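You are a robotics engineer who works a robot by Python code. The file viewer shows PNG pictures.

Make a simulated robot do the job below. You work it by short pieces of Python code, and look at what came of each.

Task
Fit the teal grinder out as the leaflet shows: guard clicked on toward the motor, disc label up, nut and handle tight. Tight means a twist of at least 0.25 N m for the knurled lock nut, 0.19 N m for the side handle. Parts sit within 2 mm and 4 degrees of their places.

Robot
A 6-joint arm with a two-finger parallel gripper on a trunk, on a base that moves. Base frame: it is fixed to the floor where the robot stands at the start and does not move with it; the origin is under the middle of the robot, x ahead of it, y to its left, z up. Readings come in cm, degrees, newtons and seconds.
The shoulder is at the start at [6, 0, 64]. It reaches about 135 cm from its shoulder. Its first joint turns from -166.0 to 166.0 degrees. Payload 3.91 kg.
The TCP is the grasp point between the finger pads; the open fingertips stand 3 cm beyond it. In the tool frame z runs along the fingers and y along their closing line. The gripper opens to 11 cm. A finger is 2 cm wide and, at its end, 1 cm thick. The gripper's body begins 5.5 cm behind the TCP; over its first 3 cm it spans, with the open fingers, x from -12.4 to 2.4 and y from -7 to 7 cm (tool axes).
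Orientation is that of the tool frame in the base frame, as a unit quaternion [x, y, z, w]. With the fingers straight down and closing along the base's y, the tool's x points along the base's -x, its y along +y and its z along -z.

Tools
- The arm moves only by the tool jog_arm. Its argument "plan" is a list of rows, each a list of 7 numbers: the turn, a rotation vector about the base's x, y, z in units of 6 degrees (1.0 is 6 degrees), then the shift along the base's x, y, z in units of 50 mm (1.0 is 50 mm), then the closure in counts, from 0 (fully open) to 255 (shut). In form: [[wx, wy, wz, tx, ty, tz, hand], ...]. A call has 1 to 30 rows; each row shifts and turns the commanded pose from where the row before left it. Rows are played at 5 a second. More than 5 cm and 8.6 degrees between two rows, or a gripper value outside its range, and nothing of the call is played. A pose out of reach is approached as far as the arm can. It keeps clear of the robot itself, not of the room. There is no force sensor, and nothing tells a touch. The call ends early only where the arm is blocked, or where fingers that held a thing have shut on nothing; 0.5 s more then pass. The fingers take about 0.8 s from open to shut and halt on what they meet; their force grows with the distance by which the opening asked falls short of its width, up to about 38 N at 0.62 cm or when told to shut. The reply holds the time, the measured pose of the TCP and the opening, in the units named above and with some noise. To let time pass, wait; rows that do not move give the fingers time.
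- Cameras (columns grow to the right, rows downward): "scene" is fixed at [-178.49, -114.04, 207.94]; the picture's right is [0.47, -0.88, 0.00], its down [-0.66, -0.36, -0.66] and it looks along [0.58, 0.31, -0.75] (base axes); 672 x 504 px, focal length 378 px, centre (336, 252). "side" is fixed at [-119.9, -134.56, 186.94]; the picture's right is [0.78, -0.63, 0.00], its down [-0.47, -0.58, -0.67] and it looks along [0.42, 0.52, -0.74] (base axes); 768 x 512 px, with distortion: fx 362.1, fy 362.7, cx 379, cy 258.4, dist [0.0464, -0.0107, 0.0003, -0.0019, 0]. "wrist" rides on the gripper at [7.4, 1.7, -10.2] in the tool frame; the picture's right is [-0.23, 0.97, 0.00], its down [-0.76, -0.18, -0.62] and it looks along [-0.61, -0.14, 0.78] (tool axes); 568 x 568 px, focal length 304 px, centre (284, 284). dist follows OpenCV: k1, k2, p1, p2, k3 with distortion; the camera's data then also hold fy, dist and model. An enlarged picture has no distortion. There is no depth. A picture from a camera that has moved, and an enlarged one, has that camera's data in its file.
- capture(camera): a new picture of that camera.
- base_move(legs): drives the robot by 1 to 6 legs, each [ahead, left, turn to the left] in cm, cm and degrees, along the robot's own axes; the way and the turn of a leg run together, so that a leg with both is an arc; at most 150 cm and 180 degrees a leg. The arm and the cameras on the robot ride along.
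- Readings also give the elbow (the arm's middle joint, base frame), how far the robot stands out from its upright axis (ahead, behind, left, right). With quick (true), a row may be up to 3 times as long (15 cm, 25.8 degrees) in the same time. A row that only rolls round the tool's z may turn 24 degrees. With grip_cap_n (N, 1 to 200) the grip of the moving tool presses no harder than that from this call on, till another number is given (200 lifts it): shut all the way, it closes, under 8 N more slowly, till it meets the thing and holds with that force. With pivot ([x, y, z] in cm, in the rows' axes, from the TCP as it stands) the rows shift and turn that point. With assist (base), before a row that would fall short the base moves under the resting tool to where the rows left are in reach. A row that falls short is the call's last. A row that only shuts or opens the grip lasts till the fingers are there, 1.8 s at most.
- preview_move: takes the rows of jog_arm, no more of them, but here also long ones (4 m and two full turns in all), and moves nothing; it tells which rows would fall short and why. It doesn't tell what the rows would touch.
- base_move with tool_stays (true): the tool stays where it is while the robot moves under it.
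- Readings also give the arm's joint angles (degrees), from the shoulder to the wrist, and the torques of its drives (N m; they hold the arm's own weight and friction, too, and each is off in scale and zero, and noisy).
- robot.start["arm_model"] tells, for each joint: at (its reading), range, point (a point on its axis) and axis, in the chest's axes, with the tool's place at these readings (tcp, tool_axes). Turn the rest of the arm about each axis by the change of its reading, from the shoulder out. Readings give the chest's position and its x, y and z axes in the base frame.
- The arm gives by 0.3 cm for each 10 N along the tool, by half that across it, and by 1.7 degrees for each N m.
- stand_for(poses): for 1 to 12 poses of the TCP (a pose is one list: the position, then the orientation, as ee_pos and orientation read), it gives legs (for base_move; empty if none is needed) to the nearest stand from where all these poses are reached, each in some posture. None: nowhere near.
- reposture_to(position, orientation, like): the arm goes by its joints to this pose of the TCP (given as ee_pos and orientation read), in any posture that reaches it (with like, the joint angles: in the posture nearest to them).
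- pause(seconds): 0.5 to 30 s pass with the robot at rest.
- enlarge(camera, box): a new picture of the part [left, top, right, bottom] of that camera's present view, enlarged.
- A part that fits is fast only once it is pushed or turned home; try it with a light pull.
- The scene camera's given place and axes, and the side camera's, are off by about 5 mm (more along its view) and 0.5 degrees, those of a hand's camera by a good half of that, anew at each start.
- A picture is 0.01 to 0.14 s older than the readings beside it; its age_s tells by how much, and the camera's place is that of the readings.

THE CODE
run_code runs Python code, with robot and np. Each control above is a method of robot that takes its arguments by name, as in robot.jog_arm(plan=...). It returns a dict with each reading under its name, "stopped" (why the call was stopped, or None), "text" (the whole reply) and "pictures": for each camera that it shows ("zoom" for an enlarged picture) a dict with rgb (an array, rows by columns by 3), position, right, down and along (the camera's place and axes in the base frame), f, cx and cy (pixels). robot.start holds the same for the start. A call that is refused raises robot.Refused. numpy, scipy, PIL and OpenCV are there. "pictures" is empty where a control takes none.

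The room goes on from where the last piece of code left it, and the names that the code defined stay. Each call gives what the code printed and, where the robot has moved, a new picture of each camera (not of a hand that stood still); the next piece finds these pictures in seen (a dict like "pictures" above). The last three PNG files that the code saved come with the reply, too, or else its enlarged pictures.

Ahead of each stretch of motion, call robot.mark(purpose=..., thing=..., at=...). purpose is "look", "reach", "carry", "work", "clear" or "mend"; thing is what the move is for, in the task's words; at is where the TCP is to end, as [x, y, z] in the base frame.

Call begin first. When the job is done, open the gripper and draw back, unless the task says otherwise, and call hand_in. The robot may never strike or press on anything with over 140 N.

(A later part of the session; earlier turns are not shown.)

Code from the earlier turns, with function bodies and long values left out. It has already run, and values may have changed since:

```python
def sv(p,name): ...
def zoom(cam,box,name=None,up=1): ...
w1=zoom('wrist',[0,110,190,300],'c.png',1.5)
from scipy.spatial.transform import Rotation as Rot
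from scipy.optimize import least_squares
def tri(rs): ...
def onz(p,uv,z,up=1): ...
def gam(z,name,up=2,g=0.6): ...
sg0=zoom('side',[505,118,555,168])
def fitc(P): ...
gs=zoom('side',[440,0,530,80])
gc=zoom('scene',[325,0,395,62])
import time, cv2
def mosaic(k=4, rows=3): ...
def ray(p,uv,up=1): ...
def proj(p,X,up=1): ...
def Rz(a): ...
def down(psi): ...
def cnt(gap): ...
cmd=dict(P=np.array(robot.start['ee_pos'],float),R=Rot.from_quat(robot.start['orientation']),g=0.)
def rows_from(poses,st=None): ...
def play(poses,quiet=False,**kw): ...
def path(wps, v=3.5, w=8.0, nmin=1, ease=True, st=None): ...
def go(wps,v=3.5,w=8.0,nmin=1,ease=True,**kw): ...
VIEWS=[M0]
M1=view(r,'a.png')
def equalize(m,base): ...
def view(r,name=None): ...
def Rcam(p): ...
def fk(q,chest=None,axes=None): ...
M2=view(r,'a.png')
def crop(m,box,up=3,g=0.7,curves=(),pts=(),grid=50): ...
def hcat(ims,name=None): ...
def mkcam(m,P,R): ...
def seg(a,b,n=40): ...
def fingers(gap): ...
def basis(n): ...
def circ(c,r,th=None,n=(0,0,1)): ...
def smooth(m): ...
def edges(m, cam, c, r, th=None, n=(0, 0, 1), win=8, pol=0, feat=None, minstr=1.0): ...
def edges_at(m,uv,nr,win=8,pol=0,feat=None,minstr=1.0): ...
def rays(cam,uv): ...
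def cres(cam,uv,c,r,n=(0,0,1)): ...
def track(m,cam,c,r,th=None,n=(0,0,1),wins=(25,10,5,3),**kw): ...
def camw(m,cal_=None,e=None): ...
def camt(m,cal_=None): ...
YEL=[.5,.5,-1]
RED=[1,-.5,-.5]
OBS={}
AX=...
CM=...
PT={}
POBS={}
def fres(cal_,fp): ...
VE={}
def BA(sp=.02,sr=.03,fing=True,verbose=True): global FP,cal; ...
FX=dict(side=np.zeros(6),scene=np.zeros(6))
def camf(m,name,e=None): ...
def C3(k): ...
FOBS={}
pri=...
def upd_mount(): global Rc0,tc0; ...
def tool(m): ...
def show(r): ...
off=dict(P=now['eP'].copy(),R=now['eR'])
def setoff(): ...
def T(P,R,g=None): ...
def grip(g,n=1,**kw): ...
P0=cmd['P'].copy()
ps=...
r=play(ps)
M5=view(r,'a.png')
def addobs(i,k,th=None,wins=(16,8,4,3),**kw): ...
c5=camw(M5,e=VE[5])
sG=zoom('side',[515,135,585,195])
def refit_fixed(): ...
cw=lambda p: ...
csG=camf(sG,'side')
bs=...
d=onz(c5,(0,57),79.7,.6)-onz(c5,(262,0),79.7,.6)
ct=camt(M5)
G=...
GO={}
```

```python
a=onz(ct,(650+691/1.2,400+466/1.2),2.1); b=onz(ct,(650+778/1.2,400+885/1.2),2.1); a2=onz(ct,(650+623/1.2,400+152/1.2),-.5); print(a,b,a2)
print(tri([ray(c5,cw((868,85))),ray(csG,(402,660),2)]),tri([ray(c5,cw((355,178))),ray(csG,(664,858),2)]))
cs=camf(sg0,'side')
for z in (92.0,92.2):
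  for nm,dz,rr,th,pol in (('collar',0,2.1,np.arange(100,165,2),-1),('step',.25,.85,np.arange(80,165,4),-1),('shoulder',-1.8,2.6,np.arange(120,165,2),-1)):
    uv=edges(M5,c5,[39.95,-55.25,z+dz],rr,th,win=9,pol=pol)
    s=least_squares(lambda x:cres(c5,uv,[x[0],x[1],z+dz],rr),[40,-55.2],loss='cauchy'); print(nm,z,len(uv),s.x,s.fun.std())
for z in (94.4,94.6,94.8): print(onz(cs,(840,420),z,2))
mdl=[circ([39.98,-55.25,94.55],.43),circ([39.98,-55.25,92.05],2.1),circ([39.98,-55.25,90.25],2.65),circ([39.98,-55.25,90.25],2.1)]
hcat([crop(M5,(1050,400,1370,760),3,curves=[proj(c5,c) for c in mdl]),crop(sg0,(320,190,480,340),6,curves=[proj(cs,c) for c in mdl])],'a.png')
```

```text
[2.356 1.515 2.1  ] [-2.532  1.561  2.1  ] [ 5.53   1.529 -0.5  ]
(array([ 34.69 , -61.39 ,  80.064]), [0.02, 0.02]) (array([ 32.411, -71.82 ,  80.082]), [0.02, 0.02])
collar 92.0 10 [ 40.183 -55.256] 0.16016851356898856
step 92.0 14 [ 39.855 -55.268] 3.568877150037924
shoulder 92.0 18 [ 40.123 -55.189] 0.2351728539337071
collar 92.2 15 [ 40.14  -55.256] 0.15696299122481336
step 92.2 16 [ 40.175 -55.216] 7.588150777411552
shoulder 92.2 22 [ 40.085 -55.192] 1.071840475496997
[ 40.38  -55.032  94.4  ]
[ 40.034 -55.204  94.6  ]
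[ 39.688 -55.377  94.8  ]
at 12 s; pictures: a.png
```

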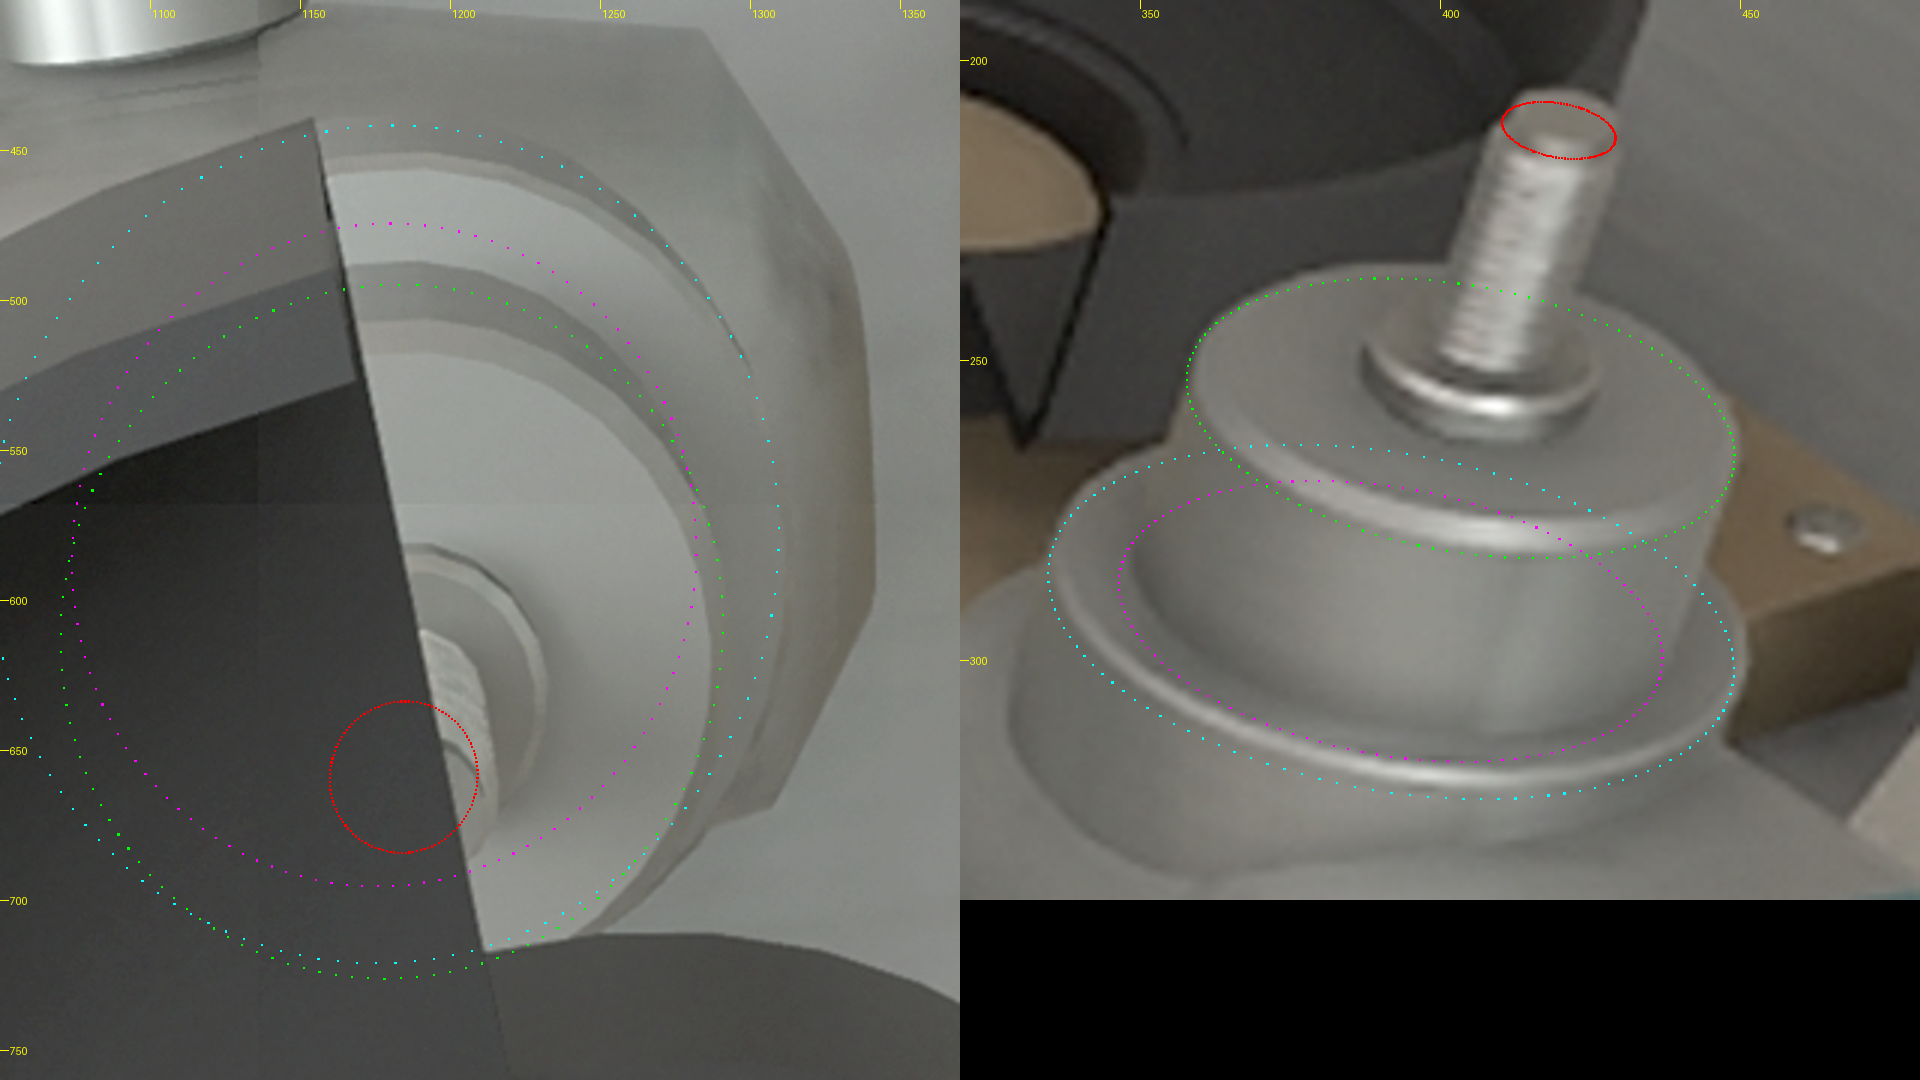

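```python
SP=np.array([40.15,-55.2]); PSI=-12.5
Rt=down(PSI); Pt=np.r_[SP,92.55]-Rt.apply([-.02,1.52,3.3]); print(Pt)
off.update(P=np.array([-.15,.08,.17]),R=Rot.from_rotvec(np.radians([.12,-.12,.12])))
r=go([T(Pt+[0,0,4],Rt),T(Pt,Rt)],v=2.2)
M6=view(r)
ct=camt(M6); c6=camw(M6)
mdl=[circ([*SP,94.55],.43),circ([*SP,92.1],1.9),circ([*SP,91.95],2.05)]
crop(M6,(900,500,1600,1200),1.6,curves=[proj(c6,c) for c in mdl]).save('a.png')
sG=zoom('side',[510,120,560,170]); gam(sG,'b.png',1.6,.7)
```

```text
[ 39.801 -56.68   95.85 ]
t 13.6 pos [39.83, -56.61, 95.73] camP [ 39.75  -56.644  95.789] err [-0.202  0.115  0.109] rot err [ 0.216 -0.116  0.209] gap 8.31 stopped None
   q [59.3, 6.2, 0.0, 94.8, 0.1, 79.0, -46.9] tau [1.21, -27.68, 0.19, -22.21, 0.18, -0.08, 0.05]
at 14 s; pictures: scene, wrist, side, a.png, b.png
```

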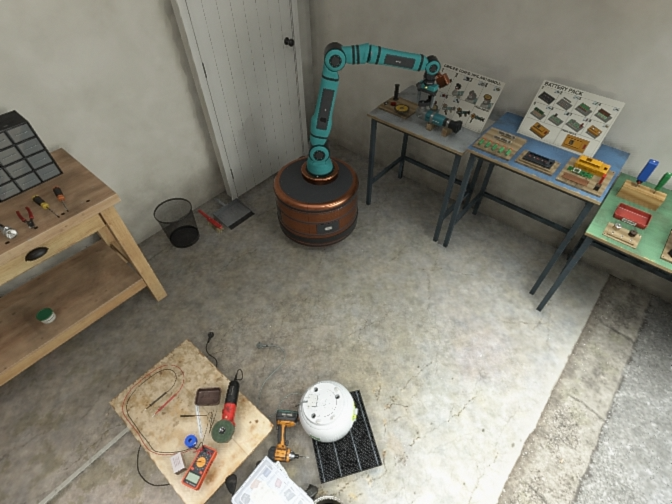

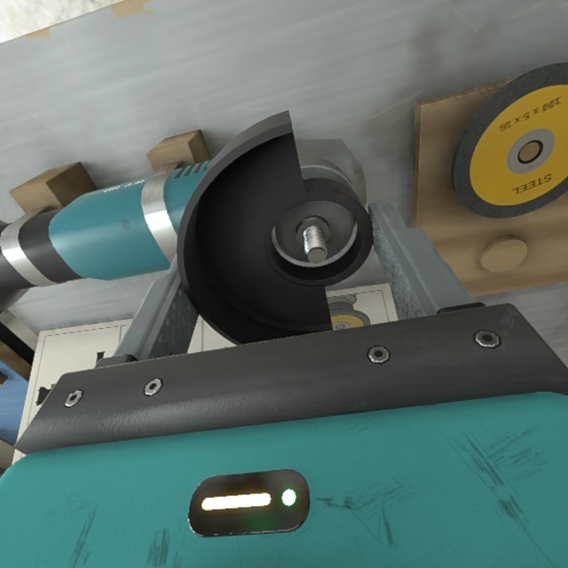

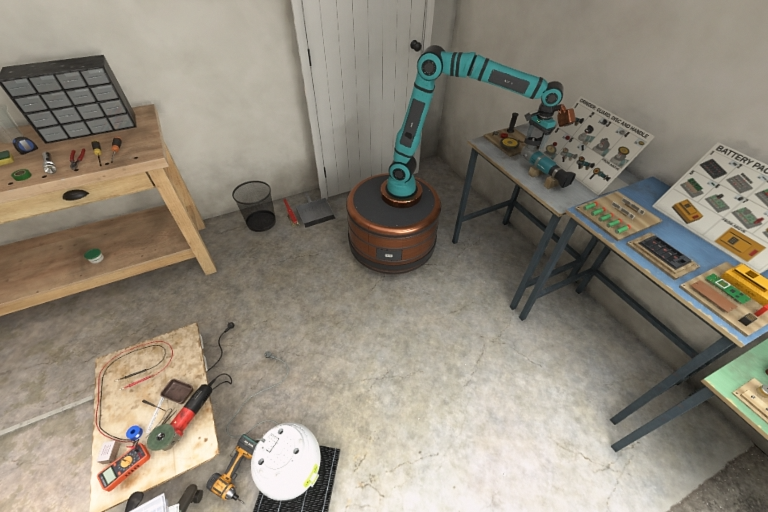

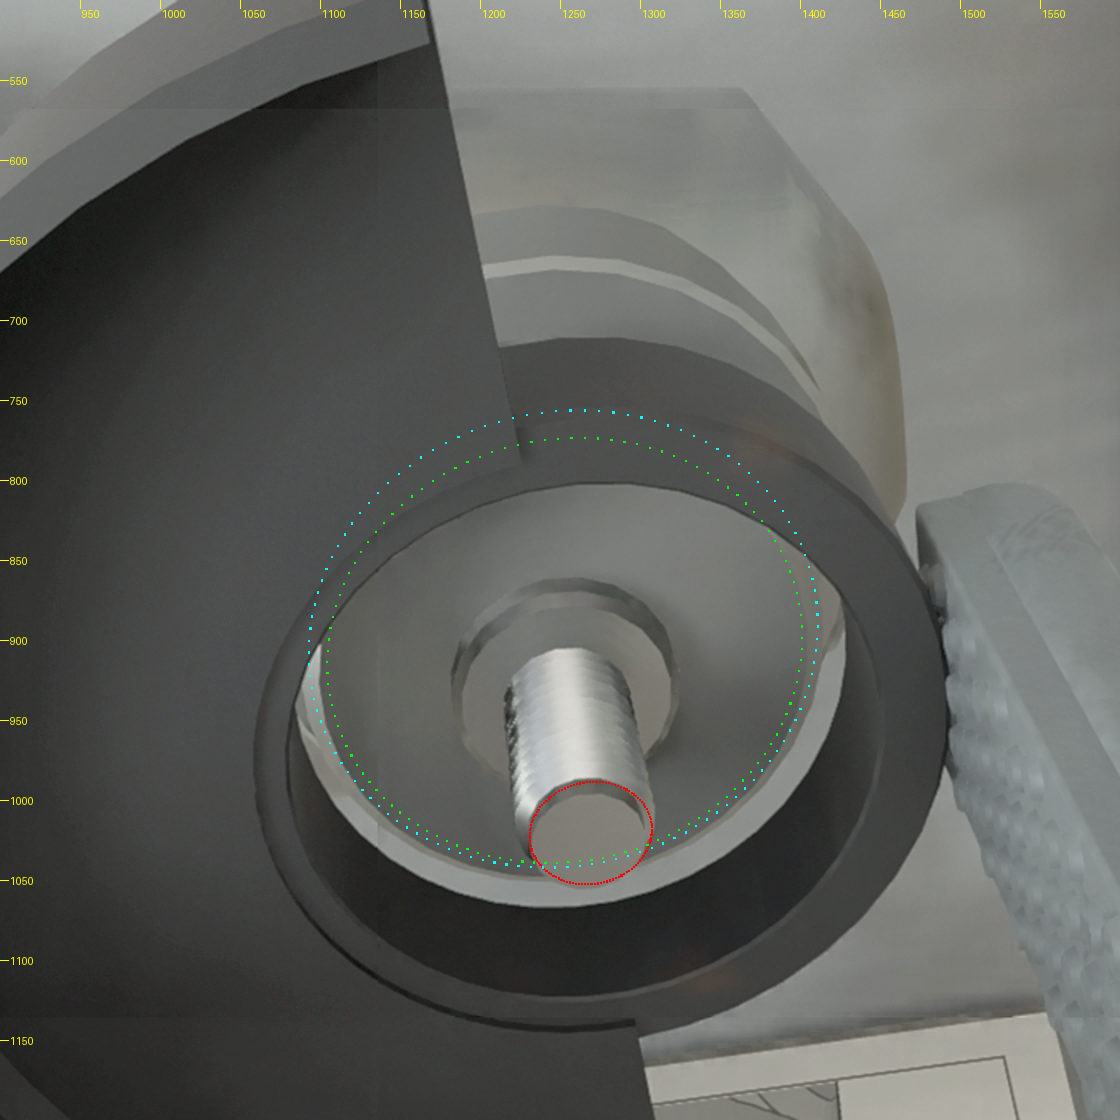

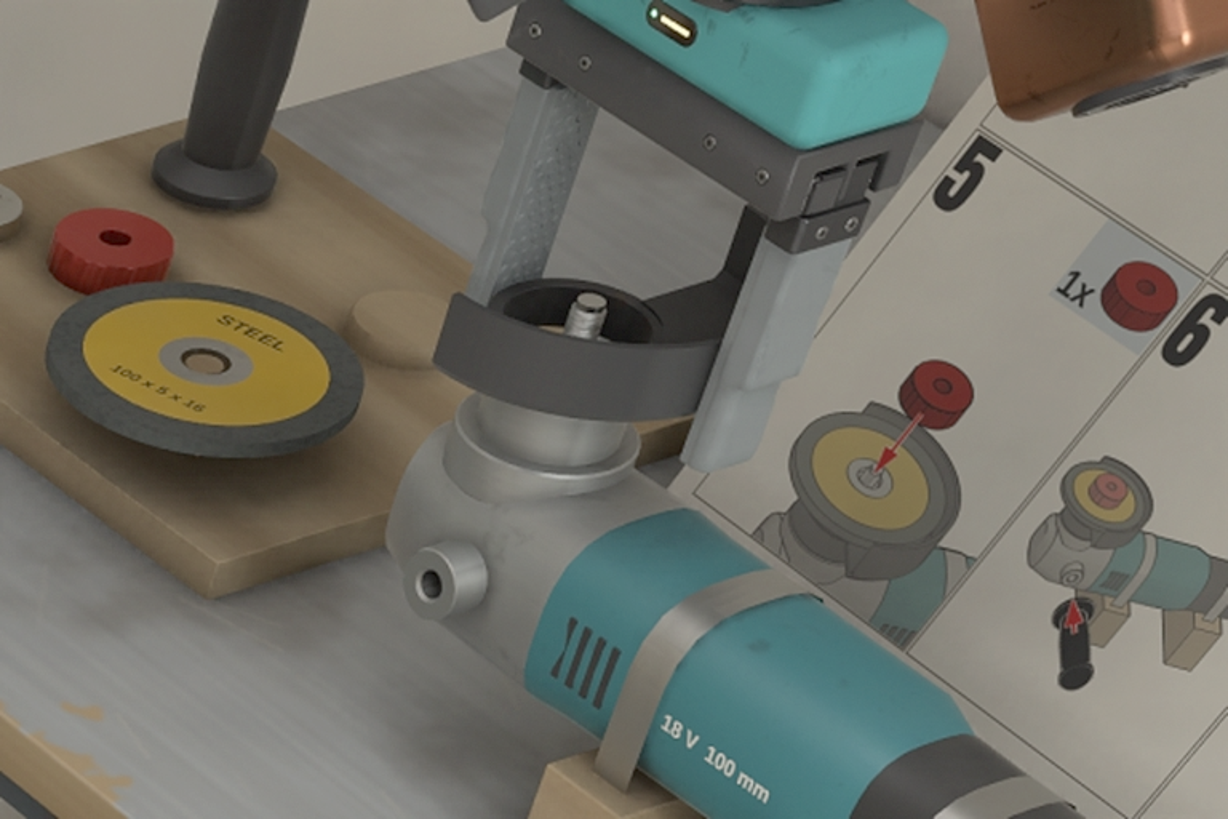

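```python
AX['sp']=[40.17,-55.2]; CM['ctop']=['sp',92.1,1.97]; CM['sh']=['sp',90.3,2.52]; CM['stop']=['sp',94.55,.39]; CM['step']=['sp',92.4,.82]
addobs(6,'label',pol=-1,feat=YEL); addobs(6,'labin',pol=1,feat=YEL)
cw6=lambda p:np.array(p)/1.6+[900,500]
cw5=lambda p:np.array(p)/3+[1050,400]
def manual(i,k,pts,th,win=3,**kw):
    # start from a few picked points, then refine along the edge
    m=VIEWS[i]; cam=camw(m,e=VE.get(i)); c=C3(k); r0=CM[k][2]
    s=least_squares(lambda x:np.r_[cres(cam,np.array(pts,float),[x[0],x[1],c[2]],x[2]),(x[2]-r0)*3],[c[0],c[1],r0]).x
    uv,c_,r_,e=track(m,cam,[s[0],s[1],c[2]],s[2],th,wins=(win+1,win),minstr=.3,**kw); OBS[k,i]=uv; print(k,i,len(uv),c_,round(r_,3),round(e,2))
manual(5,'ctop',cw5([(366,356),(500,363),(640,455),(708,620),(690,790),(620,890)]),np.arange(20,165,3))
manual(6,'ctop',cw6([(321,670),(345,760),(430,845),(520,876),(700,835),(790,730),(812,630)]),np.r_[np.arange(-100,-25,3),np.arange(15,80,3)])
manual(5,'sh',cw5([(335,177),(420,169),(520,186),(620,235),(700,305)]),np.arange(120,165,2),pol=-1)
manual(6,'sh',cw6([(490,279),(560,269),(620,274),(700,299),(770,345)]),np.arange(125,165,2),pol=1)
manual(6,'stop',cw6([(590,793),(645,835),(535,840),(560,803),(620,800)]),np.arange(80,260,6),pol=-1)
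manual(6,'step',cw6([(565,608),(463,700),(670,690),(500,630),(630,622)]),np.arange(70,270,6))
crop(M6,(0,450,900,950),1.5).save('a.png')
PT['b1']=np.array([34.69,-61.39,80.06]); PT['b2']=np.array([32.41,-71.82,80.08]); POBS['b1',5]=cw((868,85)); POBS['b2',5]=cw((355,178))
print(proj(c6,PT['b1']),proj(c6,PT['b2']))
```

```text
label 6 62 [ 45.509 -40.472  83.966] 3.916 0.18
labin 6 90 [ 45.51  -40.472  83.966] 1.508 0.03
ctop 5 49 [ 40.213 -55.256  92.1  ] 1.956 0.09
ctop 6 47 [ 40.23  -55.242  92.1  ] 1.959 0.19
sh 5 23 [ 40.225 -55.262  90.3  ] 2.643 0.22
sh 6 20 [ 40.195 -55.219  90.3  ] 2.595 0.26
stop 6 30 [ 40.207 -55.244  94.55 ] 0.401 0.27
step 6 33 [ 40.29 -55.26  92.4 ] 0.83 0.42
[802.04  514.771] [318.726 646.376]
at 14 s; pictures: a.png
```

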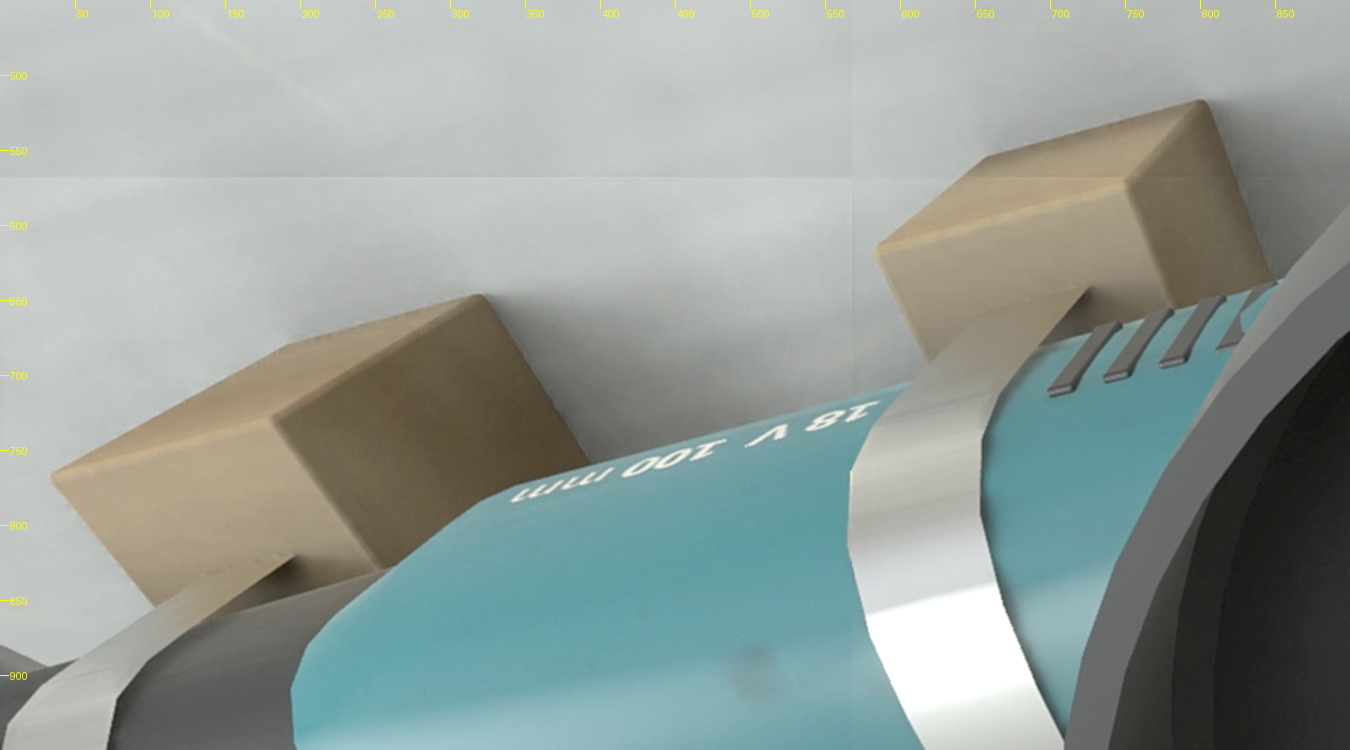

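```python
c66=lambda p:np.array(p)/1.5+[0,450]
POBS['b1',6]=c66((1205,98)); POBS['b2',6]=c66((482,292))
PT['b3']=np.array([34,-64.3,84.]); PT['b4']=np.array([31.8,-74.7,84.5]); POBS['b3',5]=cw((657,149)); POBS['b4',5]=cw((80,256)); POBS['b3',6]=c66((874,249)); POBS['b4',6]=c66((50,475))
BA(.05,.1)
def intool(i,X):
    cw_=camw(VIEWS[i],e=VE.get(i)); ct_=camt(VIEWS[i]); return ct_['position']+Rcam(ct_).apply(Rcam(cw_).inv().apply(np.array(X)-cw_['position']))
def truetool(i):
    cw_=camw(VIEWS[i],e=VE.get(i)); ct_=camt(VIEWS[i]); R=Rcam(cw_)*Rcam(ct_).inv(); return cw_['position']-R.apply(ct_['position']),R
print('collar in tool',intool(6,C3('ctop')),intool(6,C3('sh')))
ct=camt(M6)
s=least_squares(lambda x:np.r_[cres(ct,GO['ringin'],[x[0],x[1],x[2]],x[4]),cres(ct,GO['ringinb'],[x[0],x[1],x[3]],x[4]),(x[3]-3.3)*30],[0,1.5,2.1,3.3,2.15]); print(s.x)
P,R=truetool(6); print(P,(R*down(PSI).inv()).as_rotvec(degrees=True),P-cmd['P'])
```

```text
cost 69.4612640628649 cal [ 0.005 -0.14  -0.174 -0.111 -0.038  0.105] sd [0.02  0.041 0.111 0.064 0.07  0.06 ] fp [ 0.974  0.062  3.001  2.382 -6.397  2.489  4.542]
  res nut 3 0.74
label [ 45.5   -40.502] [83.973  3.911] sd [0.055 0.03 ] [0.112 0.005]
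labin [ 45.5   -40.502] [83.973  1.508] sd [0.055 0.03 ] [0.112 0.002]
nut [ 51.961 -32.184] [82.472  1.959] sd [0.056 0.03 ] [0.112 0.005]
fl [ 50.848 -27.243] [82.048  1.596] sd [0.057 0.031] [0.112 0.006]
flh [ 50.848 -27.243] [82.408  0.502] sd [0.057 0.031] [0.112 0.005]
screw [ 45.772 -24.469] [81.27   0.329] sd [0.058 0.034] [0.112 0.003]
screw2 [ 59.102 -49.357] [81.273  0.337] sd [0.062 0.038] [0.112 0.001]
wall [ 56.088 -41.308] [85.053  5.707] sd [0.058 0.032] [0.113 0.012]
htop [ 59.436 -30.777] [91.362  1.687] sd [0.059 0.033] [0.11  0.014]
ctop [ 40.175 -55.237] [92.213  1.946] sd [0.07  0.038] [0.14  0.012]
sh [ 40.175 -55.237] [90.425  2.619] sd [0.07  0.038] [0.149 0.018]
stop [ 40.175 -55.237] [94.615  0.399] sd [0.07  0.038] [0.132 0.005]
step [ 40.175 -55.237] [92.62   0.818] sd [0.07  0.038] [0.138 0.006]
b1 [ 34.688 -61.381  80.141] [0.079 0.16  0.561]
b2 [ 32.387 -71.797  80.084] [0.085 0.249 0.401]
b3 [ 34.036 -64.454  84.191] [0.075 0.158 0.354]
b4 [ 31.719 -74.959  84.675] [0.087 0.231 0.279]
view 0 [ 0.004 -0.088 -0.033  0.01  -0.058  0.039]
view 1 [-0.014  0.005 -0.035  0.026 -0.02   0.019]
view 2 [-0.101  0.025 -0.004 -0.015  0.065  0.077]
view 3 [-0.036 -0.064 -0.03   0.023  0.111  0.013]
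view 4 [ 0.037  0.044  0.032 -0.028 -0.09  -0.039]
view 5 [ 0.048 -0.018  0.062  0.004 -0.036  0.013]
view 6 [ 0.004  0.005 -0.007 -0.009 -0.073 -0.034]
collar in tool [-0.116  1.477  3.587] [-0.117  1.477  5.374]
[-0.019  1.529  2.085  3.3    2.159]
[ 39.746 -56.656  95.799] [0.022 0.031 0.07 ] [-0.206  0.103  0.119]
at 14 s; pictures: none, as the robot has not moved
```

```python
def force(r,r0):
    # rough force on the tool from the change of the first drives' torques
    P,R,pts=fk(r['joint angles']); J=np.array([np.cross(a,(P-p)/100) for p,a in pts])[[0,1,3]]
    return -np.linalg.solve(J,(np.array(r['joint torques'])-np.array(r0['joint torques']))[[0,1,3]])
r_free=r
robot.mark(purpose='work',thing='guard',at=[39.83,-56.73,93.7])
P0=cmd['P']+R.apply([-.097,-.052,0])
r=play([(P0+[0,0,-d],cmd['R'],255) for d in (.08,.3,.65,1.05,1.45,1.8,2.1,2.35,2.55,2.7,2.8)])
print(force(r,r_free))
M7=view(r); i=len(VIEWS)-1
addobs(i,'label',pol=-1,feat=YEL); addobs(i,'labin',pol=1,feat=YEL)
ct=camt(M7); c7=camw(M7)
mdl=[circ(C3(k),CM[k][2]) for k in('ctop','stop','sh')]
crop(M7,(900,500,1600,1300),1.4,curves=[proj(c7,c) for c in mdl]+[GO['ringin'],GO['ringoutb'],GO['ringout']]).save('a.png')
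sG=zoom('side',[510,120,560,170]); gam(sG,'b.png',1.6,.7)
```

```text
t 15.9 pos [39.95, -56.73, 93.61] camP [ 39.961 -56.73   93.652] err [-0.074  0.102  0.772] rot err [ 0.727 -0.021  0.229] gap 8.28 stopped None
   q [59.3, 6.9, 0.0, 96.2, 0.3, 77.3, -46.9] tau [1.62, -18.48, -0.68, -12.87, -0.33, -0.23, 0.12]
[ 2.25  -2.56  15.475]
label 7 52 [ 45.535 -40.444  83.973] 3.909 0.09
labin 7 64 [ 45.537 -40.441  83.973] 1.507 0.04
at 16 s; pictures: scene, wrist, side, a.png, b.png
```

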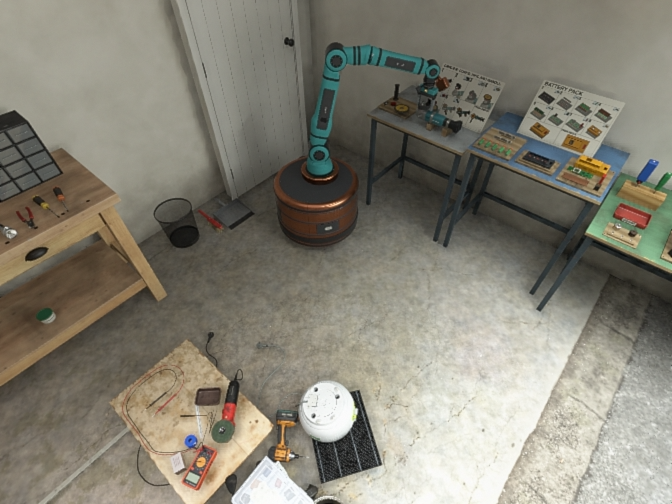

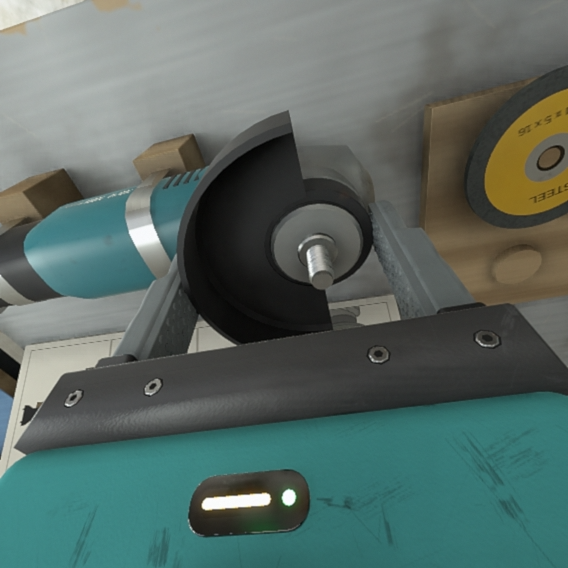

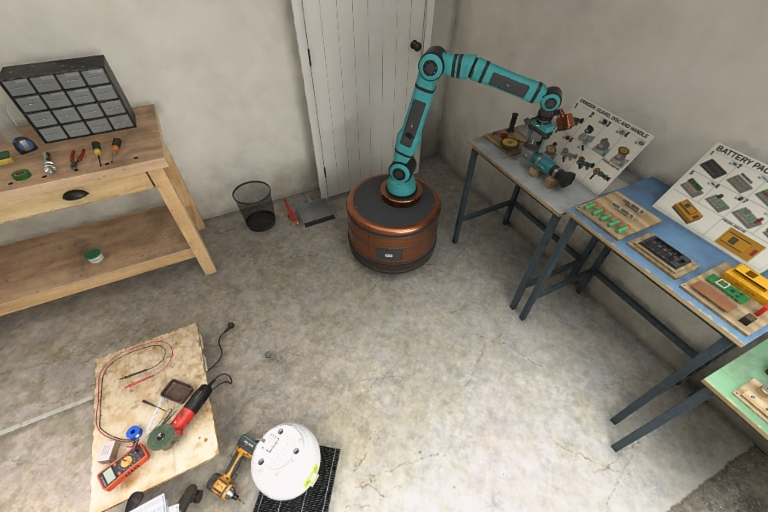

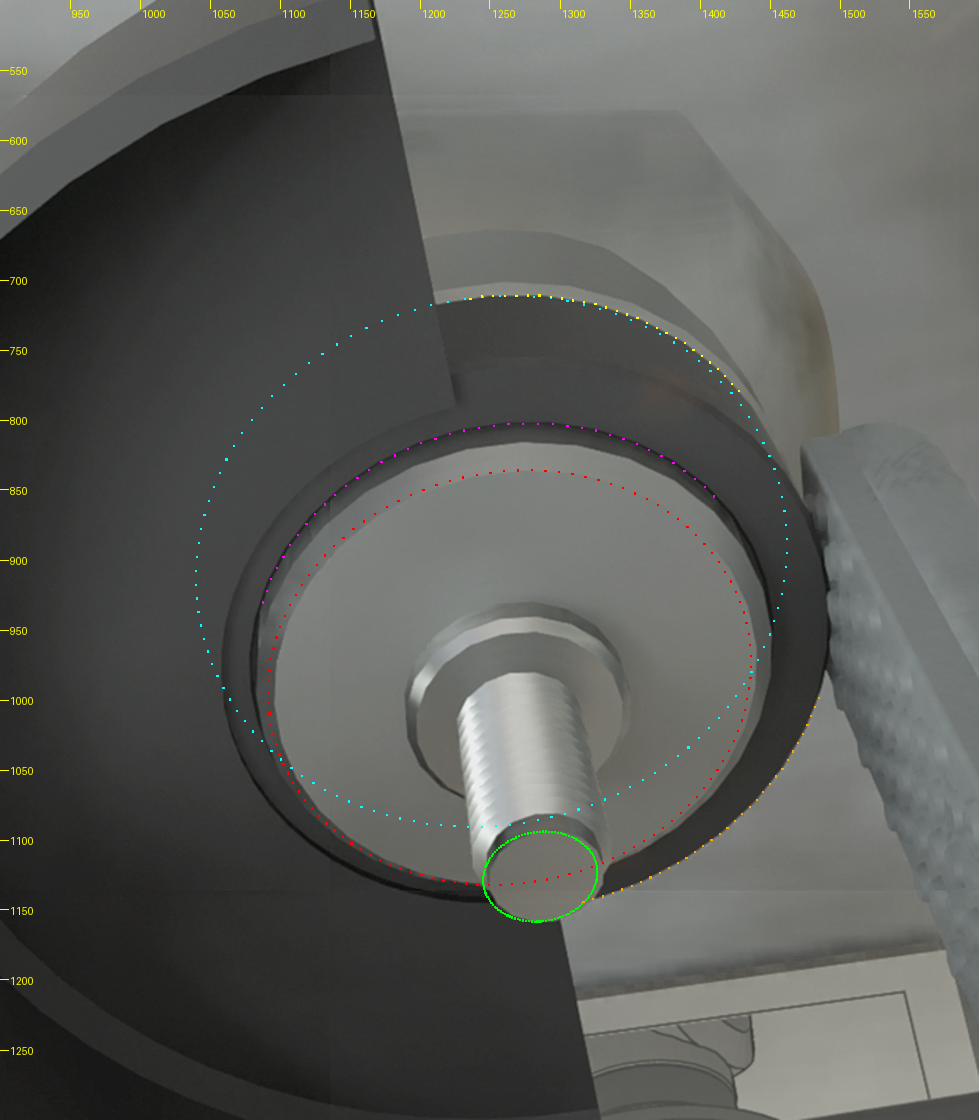

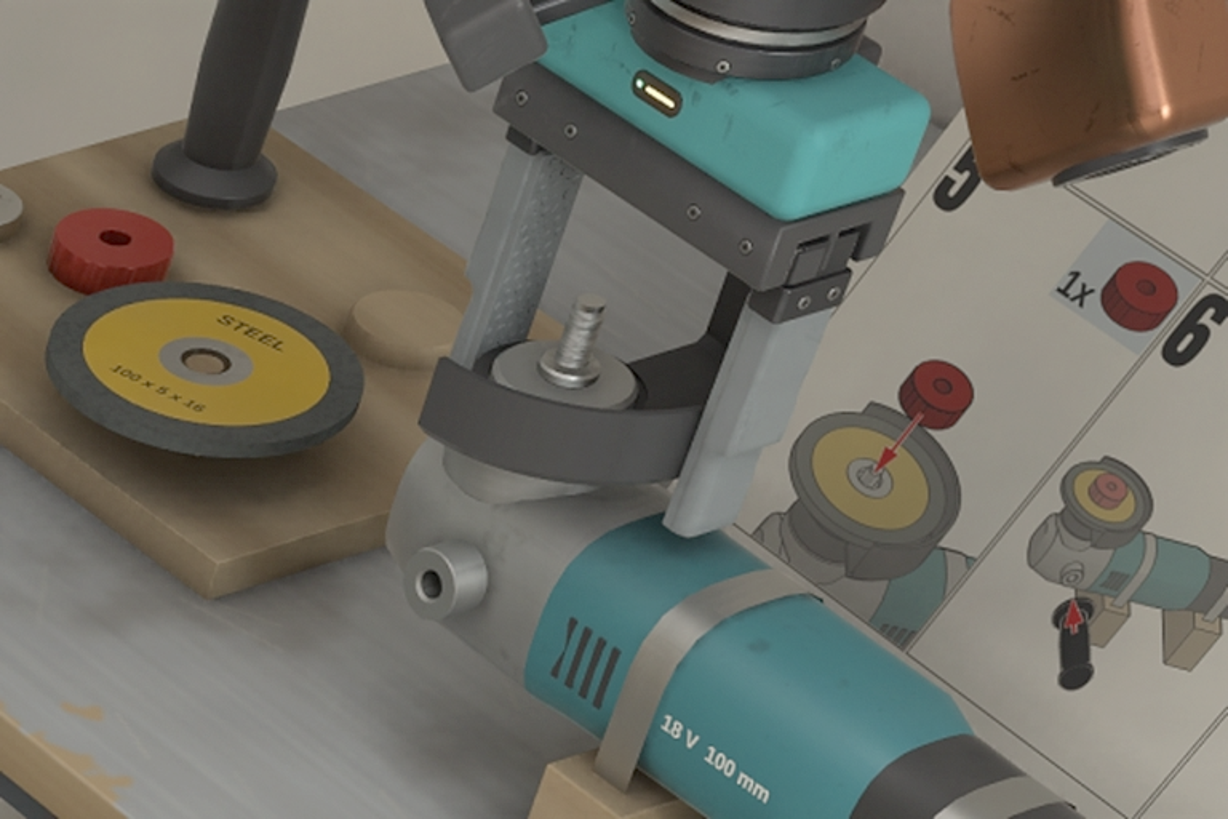

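```python
r=play([(P0+[0,0,-d],cmd['R'],255) for d in (2.5,2.15,1.9)])
print(force(r,r_free))
M8=view(r); i=len(VIEWS)-1
addobs(i,'label',pol=-1,feat=YEL); addobs(i,'labin',pol=1,feat=YEL)
for m in (M7,M8):
    ct=camt(m); print(track(m,ct,[0,1.5,-1.0],.4,np.arange(-90,90,6),wins=(20,8,3),pol=-1)[1:])
hcat([crop(m,(1000,600,1550,1250),1.4,curves=[GO['ringin'],GO['ringoutb'],GO['ringout']]) for m in (M7,M8)],'a.png')
```

```text
t 16.9 pos [39.95, -56.73, 93.61] camP [ 39.962 -56.732  93.649] err [-0.073  0.1   -0.131] rot err [ 0.712 -0.035  0.228] gap 8.28 stopped None
   q [59.3, 6.8, 0.0, 96.3, 0.3, 77.3, -46.9] tau [2.33, -30.34, -0.19, -24.33, -0.29, -0.66, 0.04]
[ 1.531  0.754 -3.981]
label 8 52 [ 45.537 -40.447  83.973] 3.91 0.15
labin 8 64 [ 45.539 -40.443  83.973] 1.507 0.04
(array([ 0.151,  1.562, -1.   ]), np.float64(0.3908934362365834), np.float64(0.329033603291001))
(array([ 0.151,  1.562, -1.   ]), np.float64(0.3906510103513788), np.float64(0.30910161362804023))
at 17 s; pictures: scene, wrist, side, a.png
```

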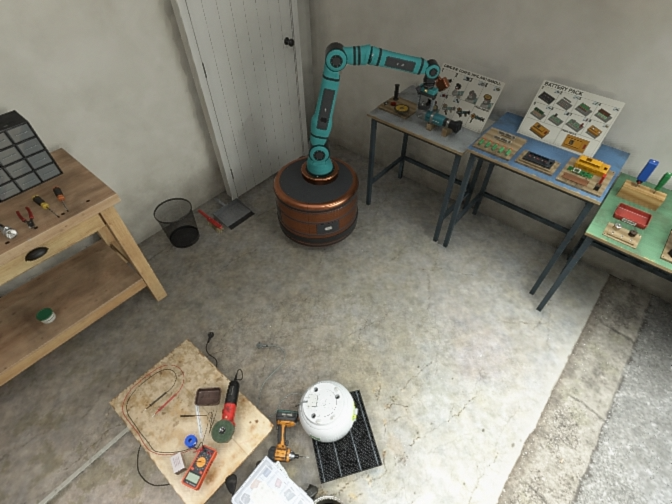

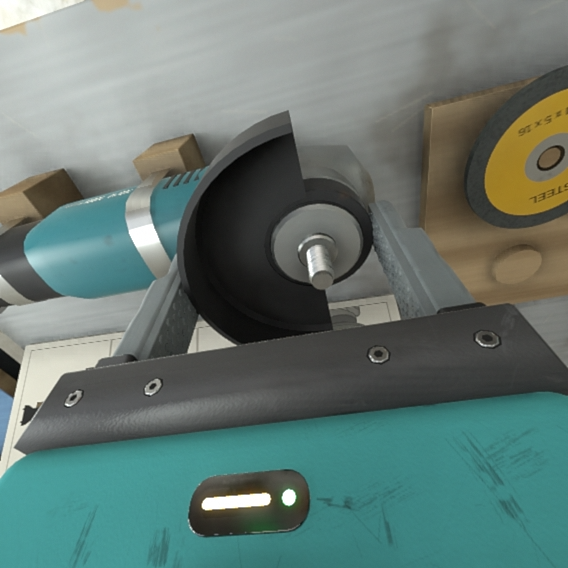

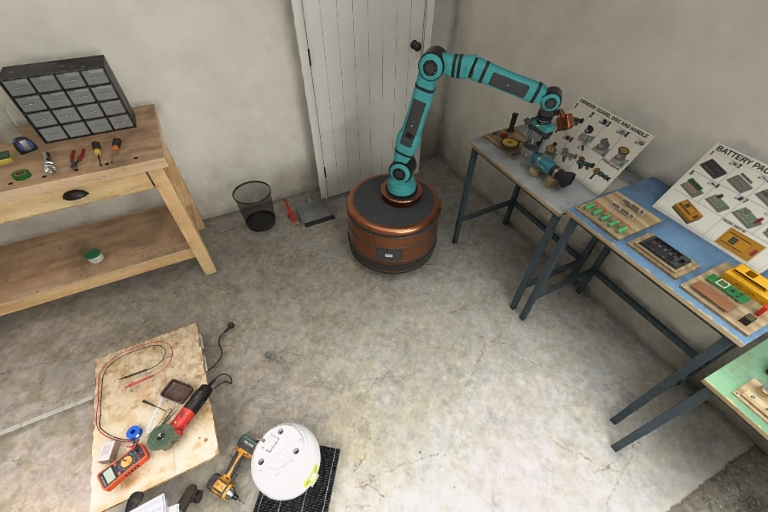

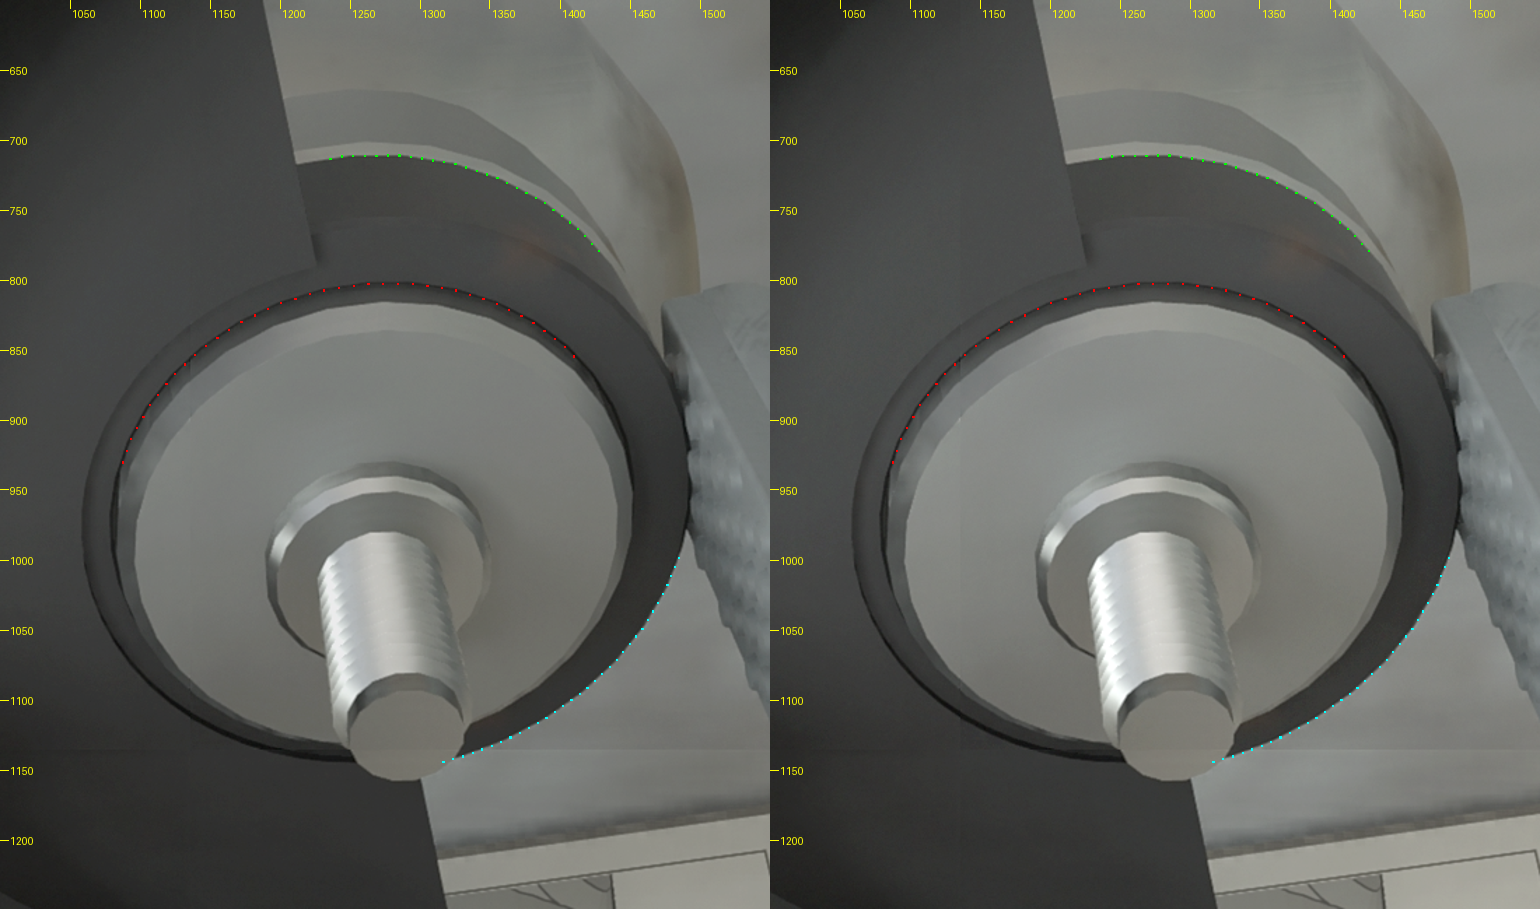

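```python
refit_fixed()
peg=tri([ray(camw(w1,e=VE[0]),(573,237),1.5),ray(camw(M1,e=VE[1]),(823,209),.6),ray(camw(M2,e=VE[2]),(1275,487),.6)]); print('peg',peg)
a_,b_=camf(gs,'side'),camf(gc,'scene'); P,R=truetool(0)
for nm,a,b in [('tipR',(553,668),(568,668)),('low',(657,455),(605,432)),('front-near',(738,392),(680,358)),('front-far',(779,378),(711,338)),('top',(742,268),(645,234)),('cam low',(382,402),(366,429))]:
    X=tri([ray(a_,a,1.5),ray(b_,b,1.5)]); print(nm,R.inv().apply(X[0]-P),X[1])
def boxdist(p,lo,hi): return np.linalg.norm(np.maximum(0,np.maximum(np.array(lo)-p,p-np.array(hi))))
def clear(c,psi,gap,obs):
    o={}
    for k,(xy,rr) in obs.items():
        p=down(psi).inv().apply([*(np.array(xy)-c),0])[:2]
        if k=='h': o[k]=min(boxdist(p,[-12.4,-3.8],[0,3.8]),boxdist(p,[-2.4,-6],[2.4,6]))-rr
        else: o[k]=min(boxdist(p,[-1,gap/2],[1,gap/2+1]),boxdist(p,[-1,-gap/2-1],[1,-gap/2]))-rr
    return {k:round(float(v),2) for k,v in o.items()}
for psi in range(-90,70,5): print(psi,clear(AX['fl'],psi,4.2,dict(nut=(AX['nut'],2),peg=(peg[0][:2],.4),h=(AX['h'],1.7))),clear(AX['nut'],psi,5.0,dict(disc=(AX['disc'],5),peg=(peg[0][:2],.4),h=(AX['h'],1.7))))
```

```text
side [ 0.385 -0.026  0.109  0.029 -0.089 -0.189] 7.601089411059274
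scene [-0.031  0.05   0.075 -0.229 -0.486  0.402] 5.306068053826615
peg (array([ 48.42 , -27.279,  81.699]), [0.07, 0.03, 0.06])
tipR [ 0.079 -6.174  3.079] [0.0, 0.0]
low [-8.508 -3.773 -4.962] [0.04, 0.04]
front-near [-9.281 -7.357 -8.692] [0.04, 0.04]
front-far [-11.741  -7.941  -8.99 ] [0.02, 0.02]
top [-12.591  -3.634 -12.889] [0.01, 0.01]
cam low [ 8.233  1.475 -9.463] [0.03, 0.03]
-90 {'nut': 2.06, 'peg': -0.4, 'h': 1.13} {'disc': 2.89, 'peg': 3.51, 'h': -0.22}
-85 {'nut': 2.26, 'peg': -0.4, 'h': 1.22} {'disc': 2.66, 'peg': 3.8, 'h': -0.13}
-80 {'nut': 2.47, 'peg': -0.4, 'h': 1.46} {'disc': 2.44, 'peg': 4.05, 'h': -0.09}
-75 {'nut': 2.48, 'peg': -0.4, 'h': 1.82} {'disc': 2.26, 'peg': 4.27, 'h': -0.12}
-70 {'nut': 2.28, 'peg': -0.4, 'h': 1.36} {'disc': 2.11, 'peg': 4.49, 'h': -0.19}
-65 {'nut': 2.08, 'peg': -0.4, 'h': 0.79} {'disc': 2.0, 'peg': 4.73, 'h': -0.33}
-60 {'nut': 1.88, 'peg': -0.22, 'h': 0.17} {'disc': 1.92, 'peg': 4.96, 'h': -0.52}
-55 {'nut': 1.69, 'peg': -0.03, 'h': -0.49} {'disc': 1.89, 'peg': 5.2, 'h': -0.51}
-50 {'nut': 1.5, 'peg': 0.18, 'h': -1.19} {'disc': 1.9, 'peg': 5.04, 'h': -0.23}
-45 {'nut': 1.28, 'peg': 0.38, 'h': -1.7} {'disc': 1.96, 'peg': 4.8, 'h': 0.21}
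-40 {'nut': 1.03, 'peg': 0.58, 'h': -1.7} {'disc': 2.02, 'peg': 4.57, 'h': 0.38}
-35 {'nut': 0.76, 'peg': 0.78, 'h': -1.7} {'disc': 2.02, 'peg': 4.34, 'h': -0.06}
-30 {'nut': 0.51, 'peg': 0.98, 'h': -1.7} {'disc': 1.95, 'peg': 4.12, 'h': -0.54}
-25 {'nut': 0.28, 'peg': 1.18, 'h': -1.7} {'disc': 1.9, 'peg': 3.88, 'h': -1.07}
-20 {'nut': 0.09, 'peg': 1.37, 'h': -1.7} {'disc': 1.9, 'peg': 3.6, 'h': -1.62}
-15 {'nut': -0.06, 'peg': 1.56, 'h': -1.7} {'disc': 1.93, 'peg': 3.3, 'h': -1.7}
-10 {'nut': -0.16, 'peg': 1.75, 'h': -1.7} {'disc': 2.01, 'peg': 3.01, 'h': -1.7}
-5 {'nut': -0.19, 'peg': 1.93, 'h': -1.7} {'disc': 2.13, 'peg': 2.74, 'h': -1.7}
0 {'nut': -0.16, 'peg': 2.11, 'h': -1.7} {'disc': 2.28, 'peg': 2.5, 'h': -1.7}
5 {'nut': -0.08, 'peg': 1.99, 'h': -1.23} {'disc': 2.47, 'peg': 2.3, 'h': -1.7}
10 {'nut': -0.04, 'peg': 1.81, 'h': -0.53} {'disc': 2.69, 'peg': 2.14, 'h': -1.7}
15 {'nut': -0.04, 'peg': 1.63, 'h': 0.14} {'disc': 2.93, 'peg': 2.04, 'h': -1.7}
20 {'nut': -0.08, 'peg': 1.44, 'h': 0.76} {'disc': 3.19, 'peg': 2.01, 'h': -1.7}
25 {'nut': -0.15, 'peg': 1.24, 'h': 1.33} {'disc': 3.47, 'peg': 2.05, 'h': -1.7}
30 {'nut': -0.19, 'peg': 1.05, 'h': 1.84} {'disc': 3.77, 'peg': 2.12, 'h': -1.7}
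35 {'nut': -0.17, 'peg': 0.85, 'h': 1.48} {'disc': 4.06, 'peg': 2.15, 'h': -1.7}
40 {'nut': -0.07, 'peg': 0.65, 'h': 1.23} {'disc': 4.3, 'peg': 2.13, 'h': -1.7}
45 {'nut': 0.08, 'peg': 0.45, 'h': 1.13} {'disc': 4.52, 'peg': 2.07, 'h': -1.21}
50 {'nut': 0.27, 'peg': 0.24, 'h': 1.18} {'disc': 4.75, 'peg': 2.01, 'h': -0.68}
55 {'nut': 0.49, 'peg': 0.04, 'h': 1.36} {'disc': 4.72, 'peg': 2.02, 'h': -0.18}
60 {'nut': 0.74, 'peg': -0.15, 'h': 1.5} {'disc': 4.49, 'peg': 2.1, 'h': 0.27}
65 {'nut': 1.01, 'peg': -0.34, 'h': 1.58} {'disc': 4.27, 'peg': 2.24, 'h': 0.34}
at 17 s; pictures: none, as the robot has not moved
```

```python
gs2=zoom('side',[515,80,595,150]); gc2=zoom('scene',[405,55,470,115])
BA(.05,.1,verbose=False)
P8,R8=truetool(8); P0_,R0_=truetool(0)
GV=[(camf(gs,'side'),P0_,R0_),(camf(gc,'scene'),P0_,R0_),(camf(gs2,'side'),P8,R8),(camf(gc2,'scene'),P8,R8)]
hulls=[]
for cam,P,R in GV:
    a=cam['rgb'].astype(float); mk=((a[...,0]>1.3*a[...,1])&(a[...,0]>1.6*a[...,2])&(a[...,0]>25)).astype(np.uint8)
    mk=cv2.morphologyEx(mk,cv2.MORPH_CLOSE,np.ones((5,5))); mk=cv2.morphologyEx(mk,cv2.MORPH_OPEN,cv2.getStructuringElement(cv2.MORPH_ELLIPSE,(25,25)))
    n,l,st,ce=cv2.connectedComponentsWithStats(mk); u=proj(cam,P+R.apply([-9,0,-10])); k=1+np.argmin(np.linalg.norm(ce[1:]-u,axis=1)); yy,xx=np.nonzero(l==k); hulls.append(cv2.convexHull(np.c_[xx,yy].astype(np.float32)+.5)[:,0])
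dirs=np.c_[np.cos(np.radians(np.arange(0,360,10))),np.sin(np.radians(np.arange(0,360,10)))]
sg_=np.array([[a,b,c] for a in(-1,1) for b in(-1,1) for c in(-1,1)])
def bx(x): return Rot.from_euler('y',x[6],degrees=True).apply(sg_*x[3:6])+x[:3]
def Fb(x):
    o=[]
    for (cam,P,R),h in zip(GV,hulls):
        X=P+R.apply(bx(x)); sc=cam['f']/((X[0]-cam['position'])@cam['along']); o.append((proj(cam,X)@dirs.T).max(0)+x[7]*sc-(h@dirs.T).max(0))
    return np.concatenate(o)
for t0 in(-30,30):
    s=least_squares(Fb,[-9,0,-10,2,3,2,t0,.6],loss='soft_l1'); print(s.x,s.cost); print(bx(s.x).min(0)-s.x[7],bx(s.x).max(0)+s.x[7])
gam(gs2,'a.png',1.5,.7); gam(gc2,'b.png',1.5,.7)
```

```text
cost 70.74693094044407 cal [ 0.004 -0.156 -0.129 -0.123 -0.041  0.098] sd [0.018 0.039 0.098 0.059 0.062 0.056] fp [ 0.972  0.049  3.     2.376 -6.375  2.483  4.531]
[-10.654  -3.298  -9.068   0.43    0.      0.891 -30.215   3.751] 389.214995920442
[-15.225  -7.049 -13.806] [-6.083  0.453 -4.331]
[-10.528  -3.329  -9.138   0.895  -0.      0.835  30.323   3.591] 485.43052212561383
[-15.313  -6.92  -13.902] [-5.743  0.262 -4.374]
at 17 s; pictures: a.png, b.png
```

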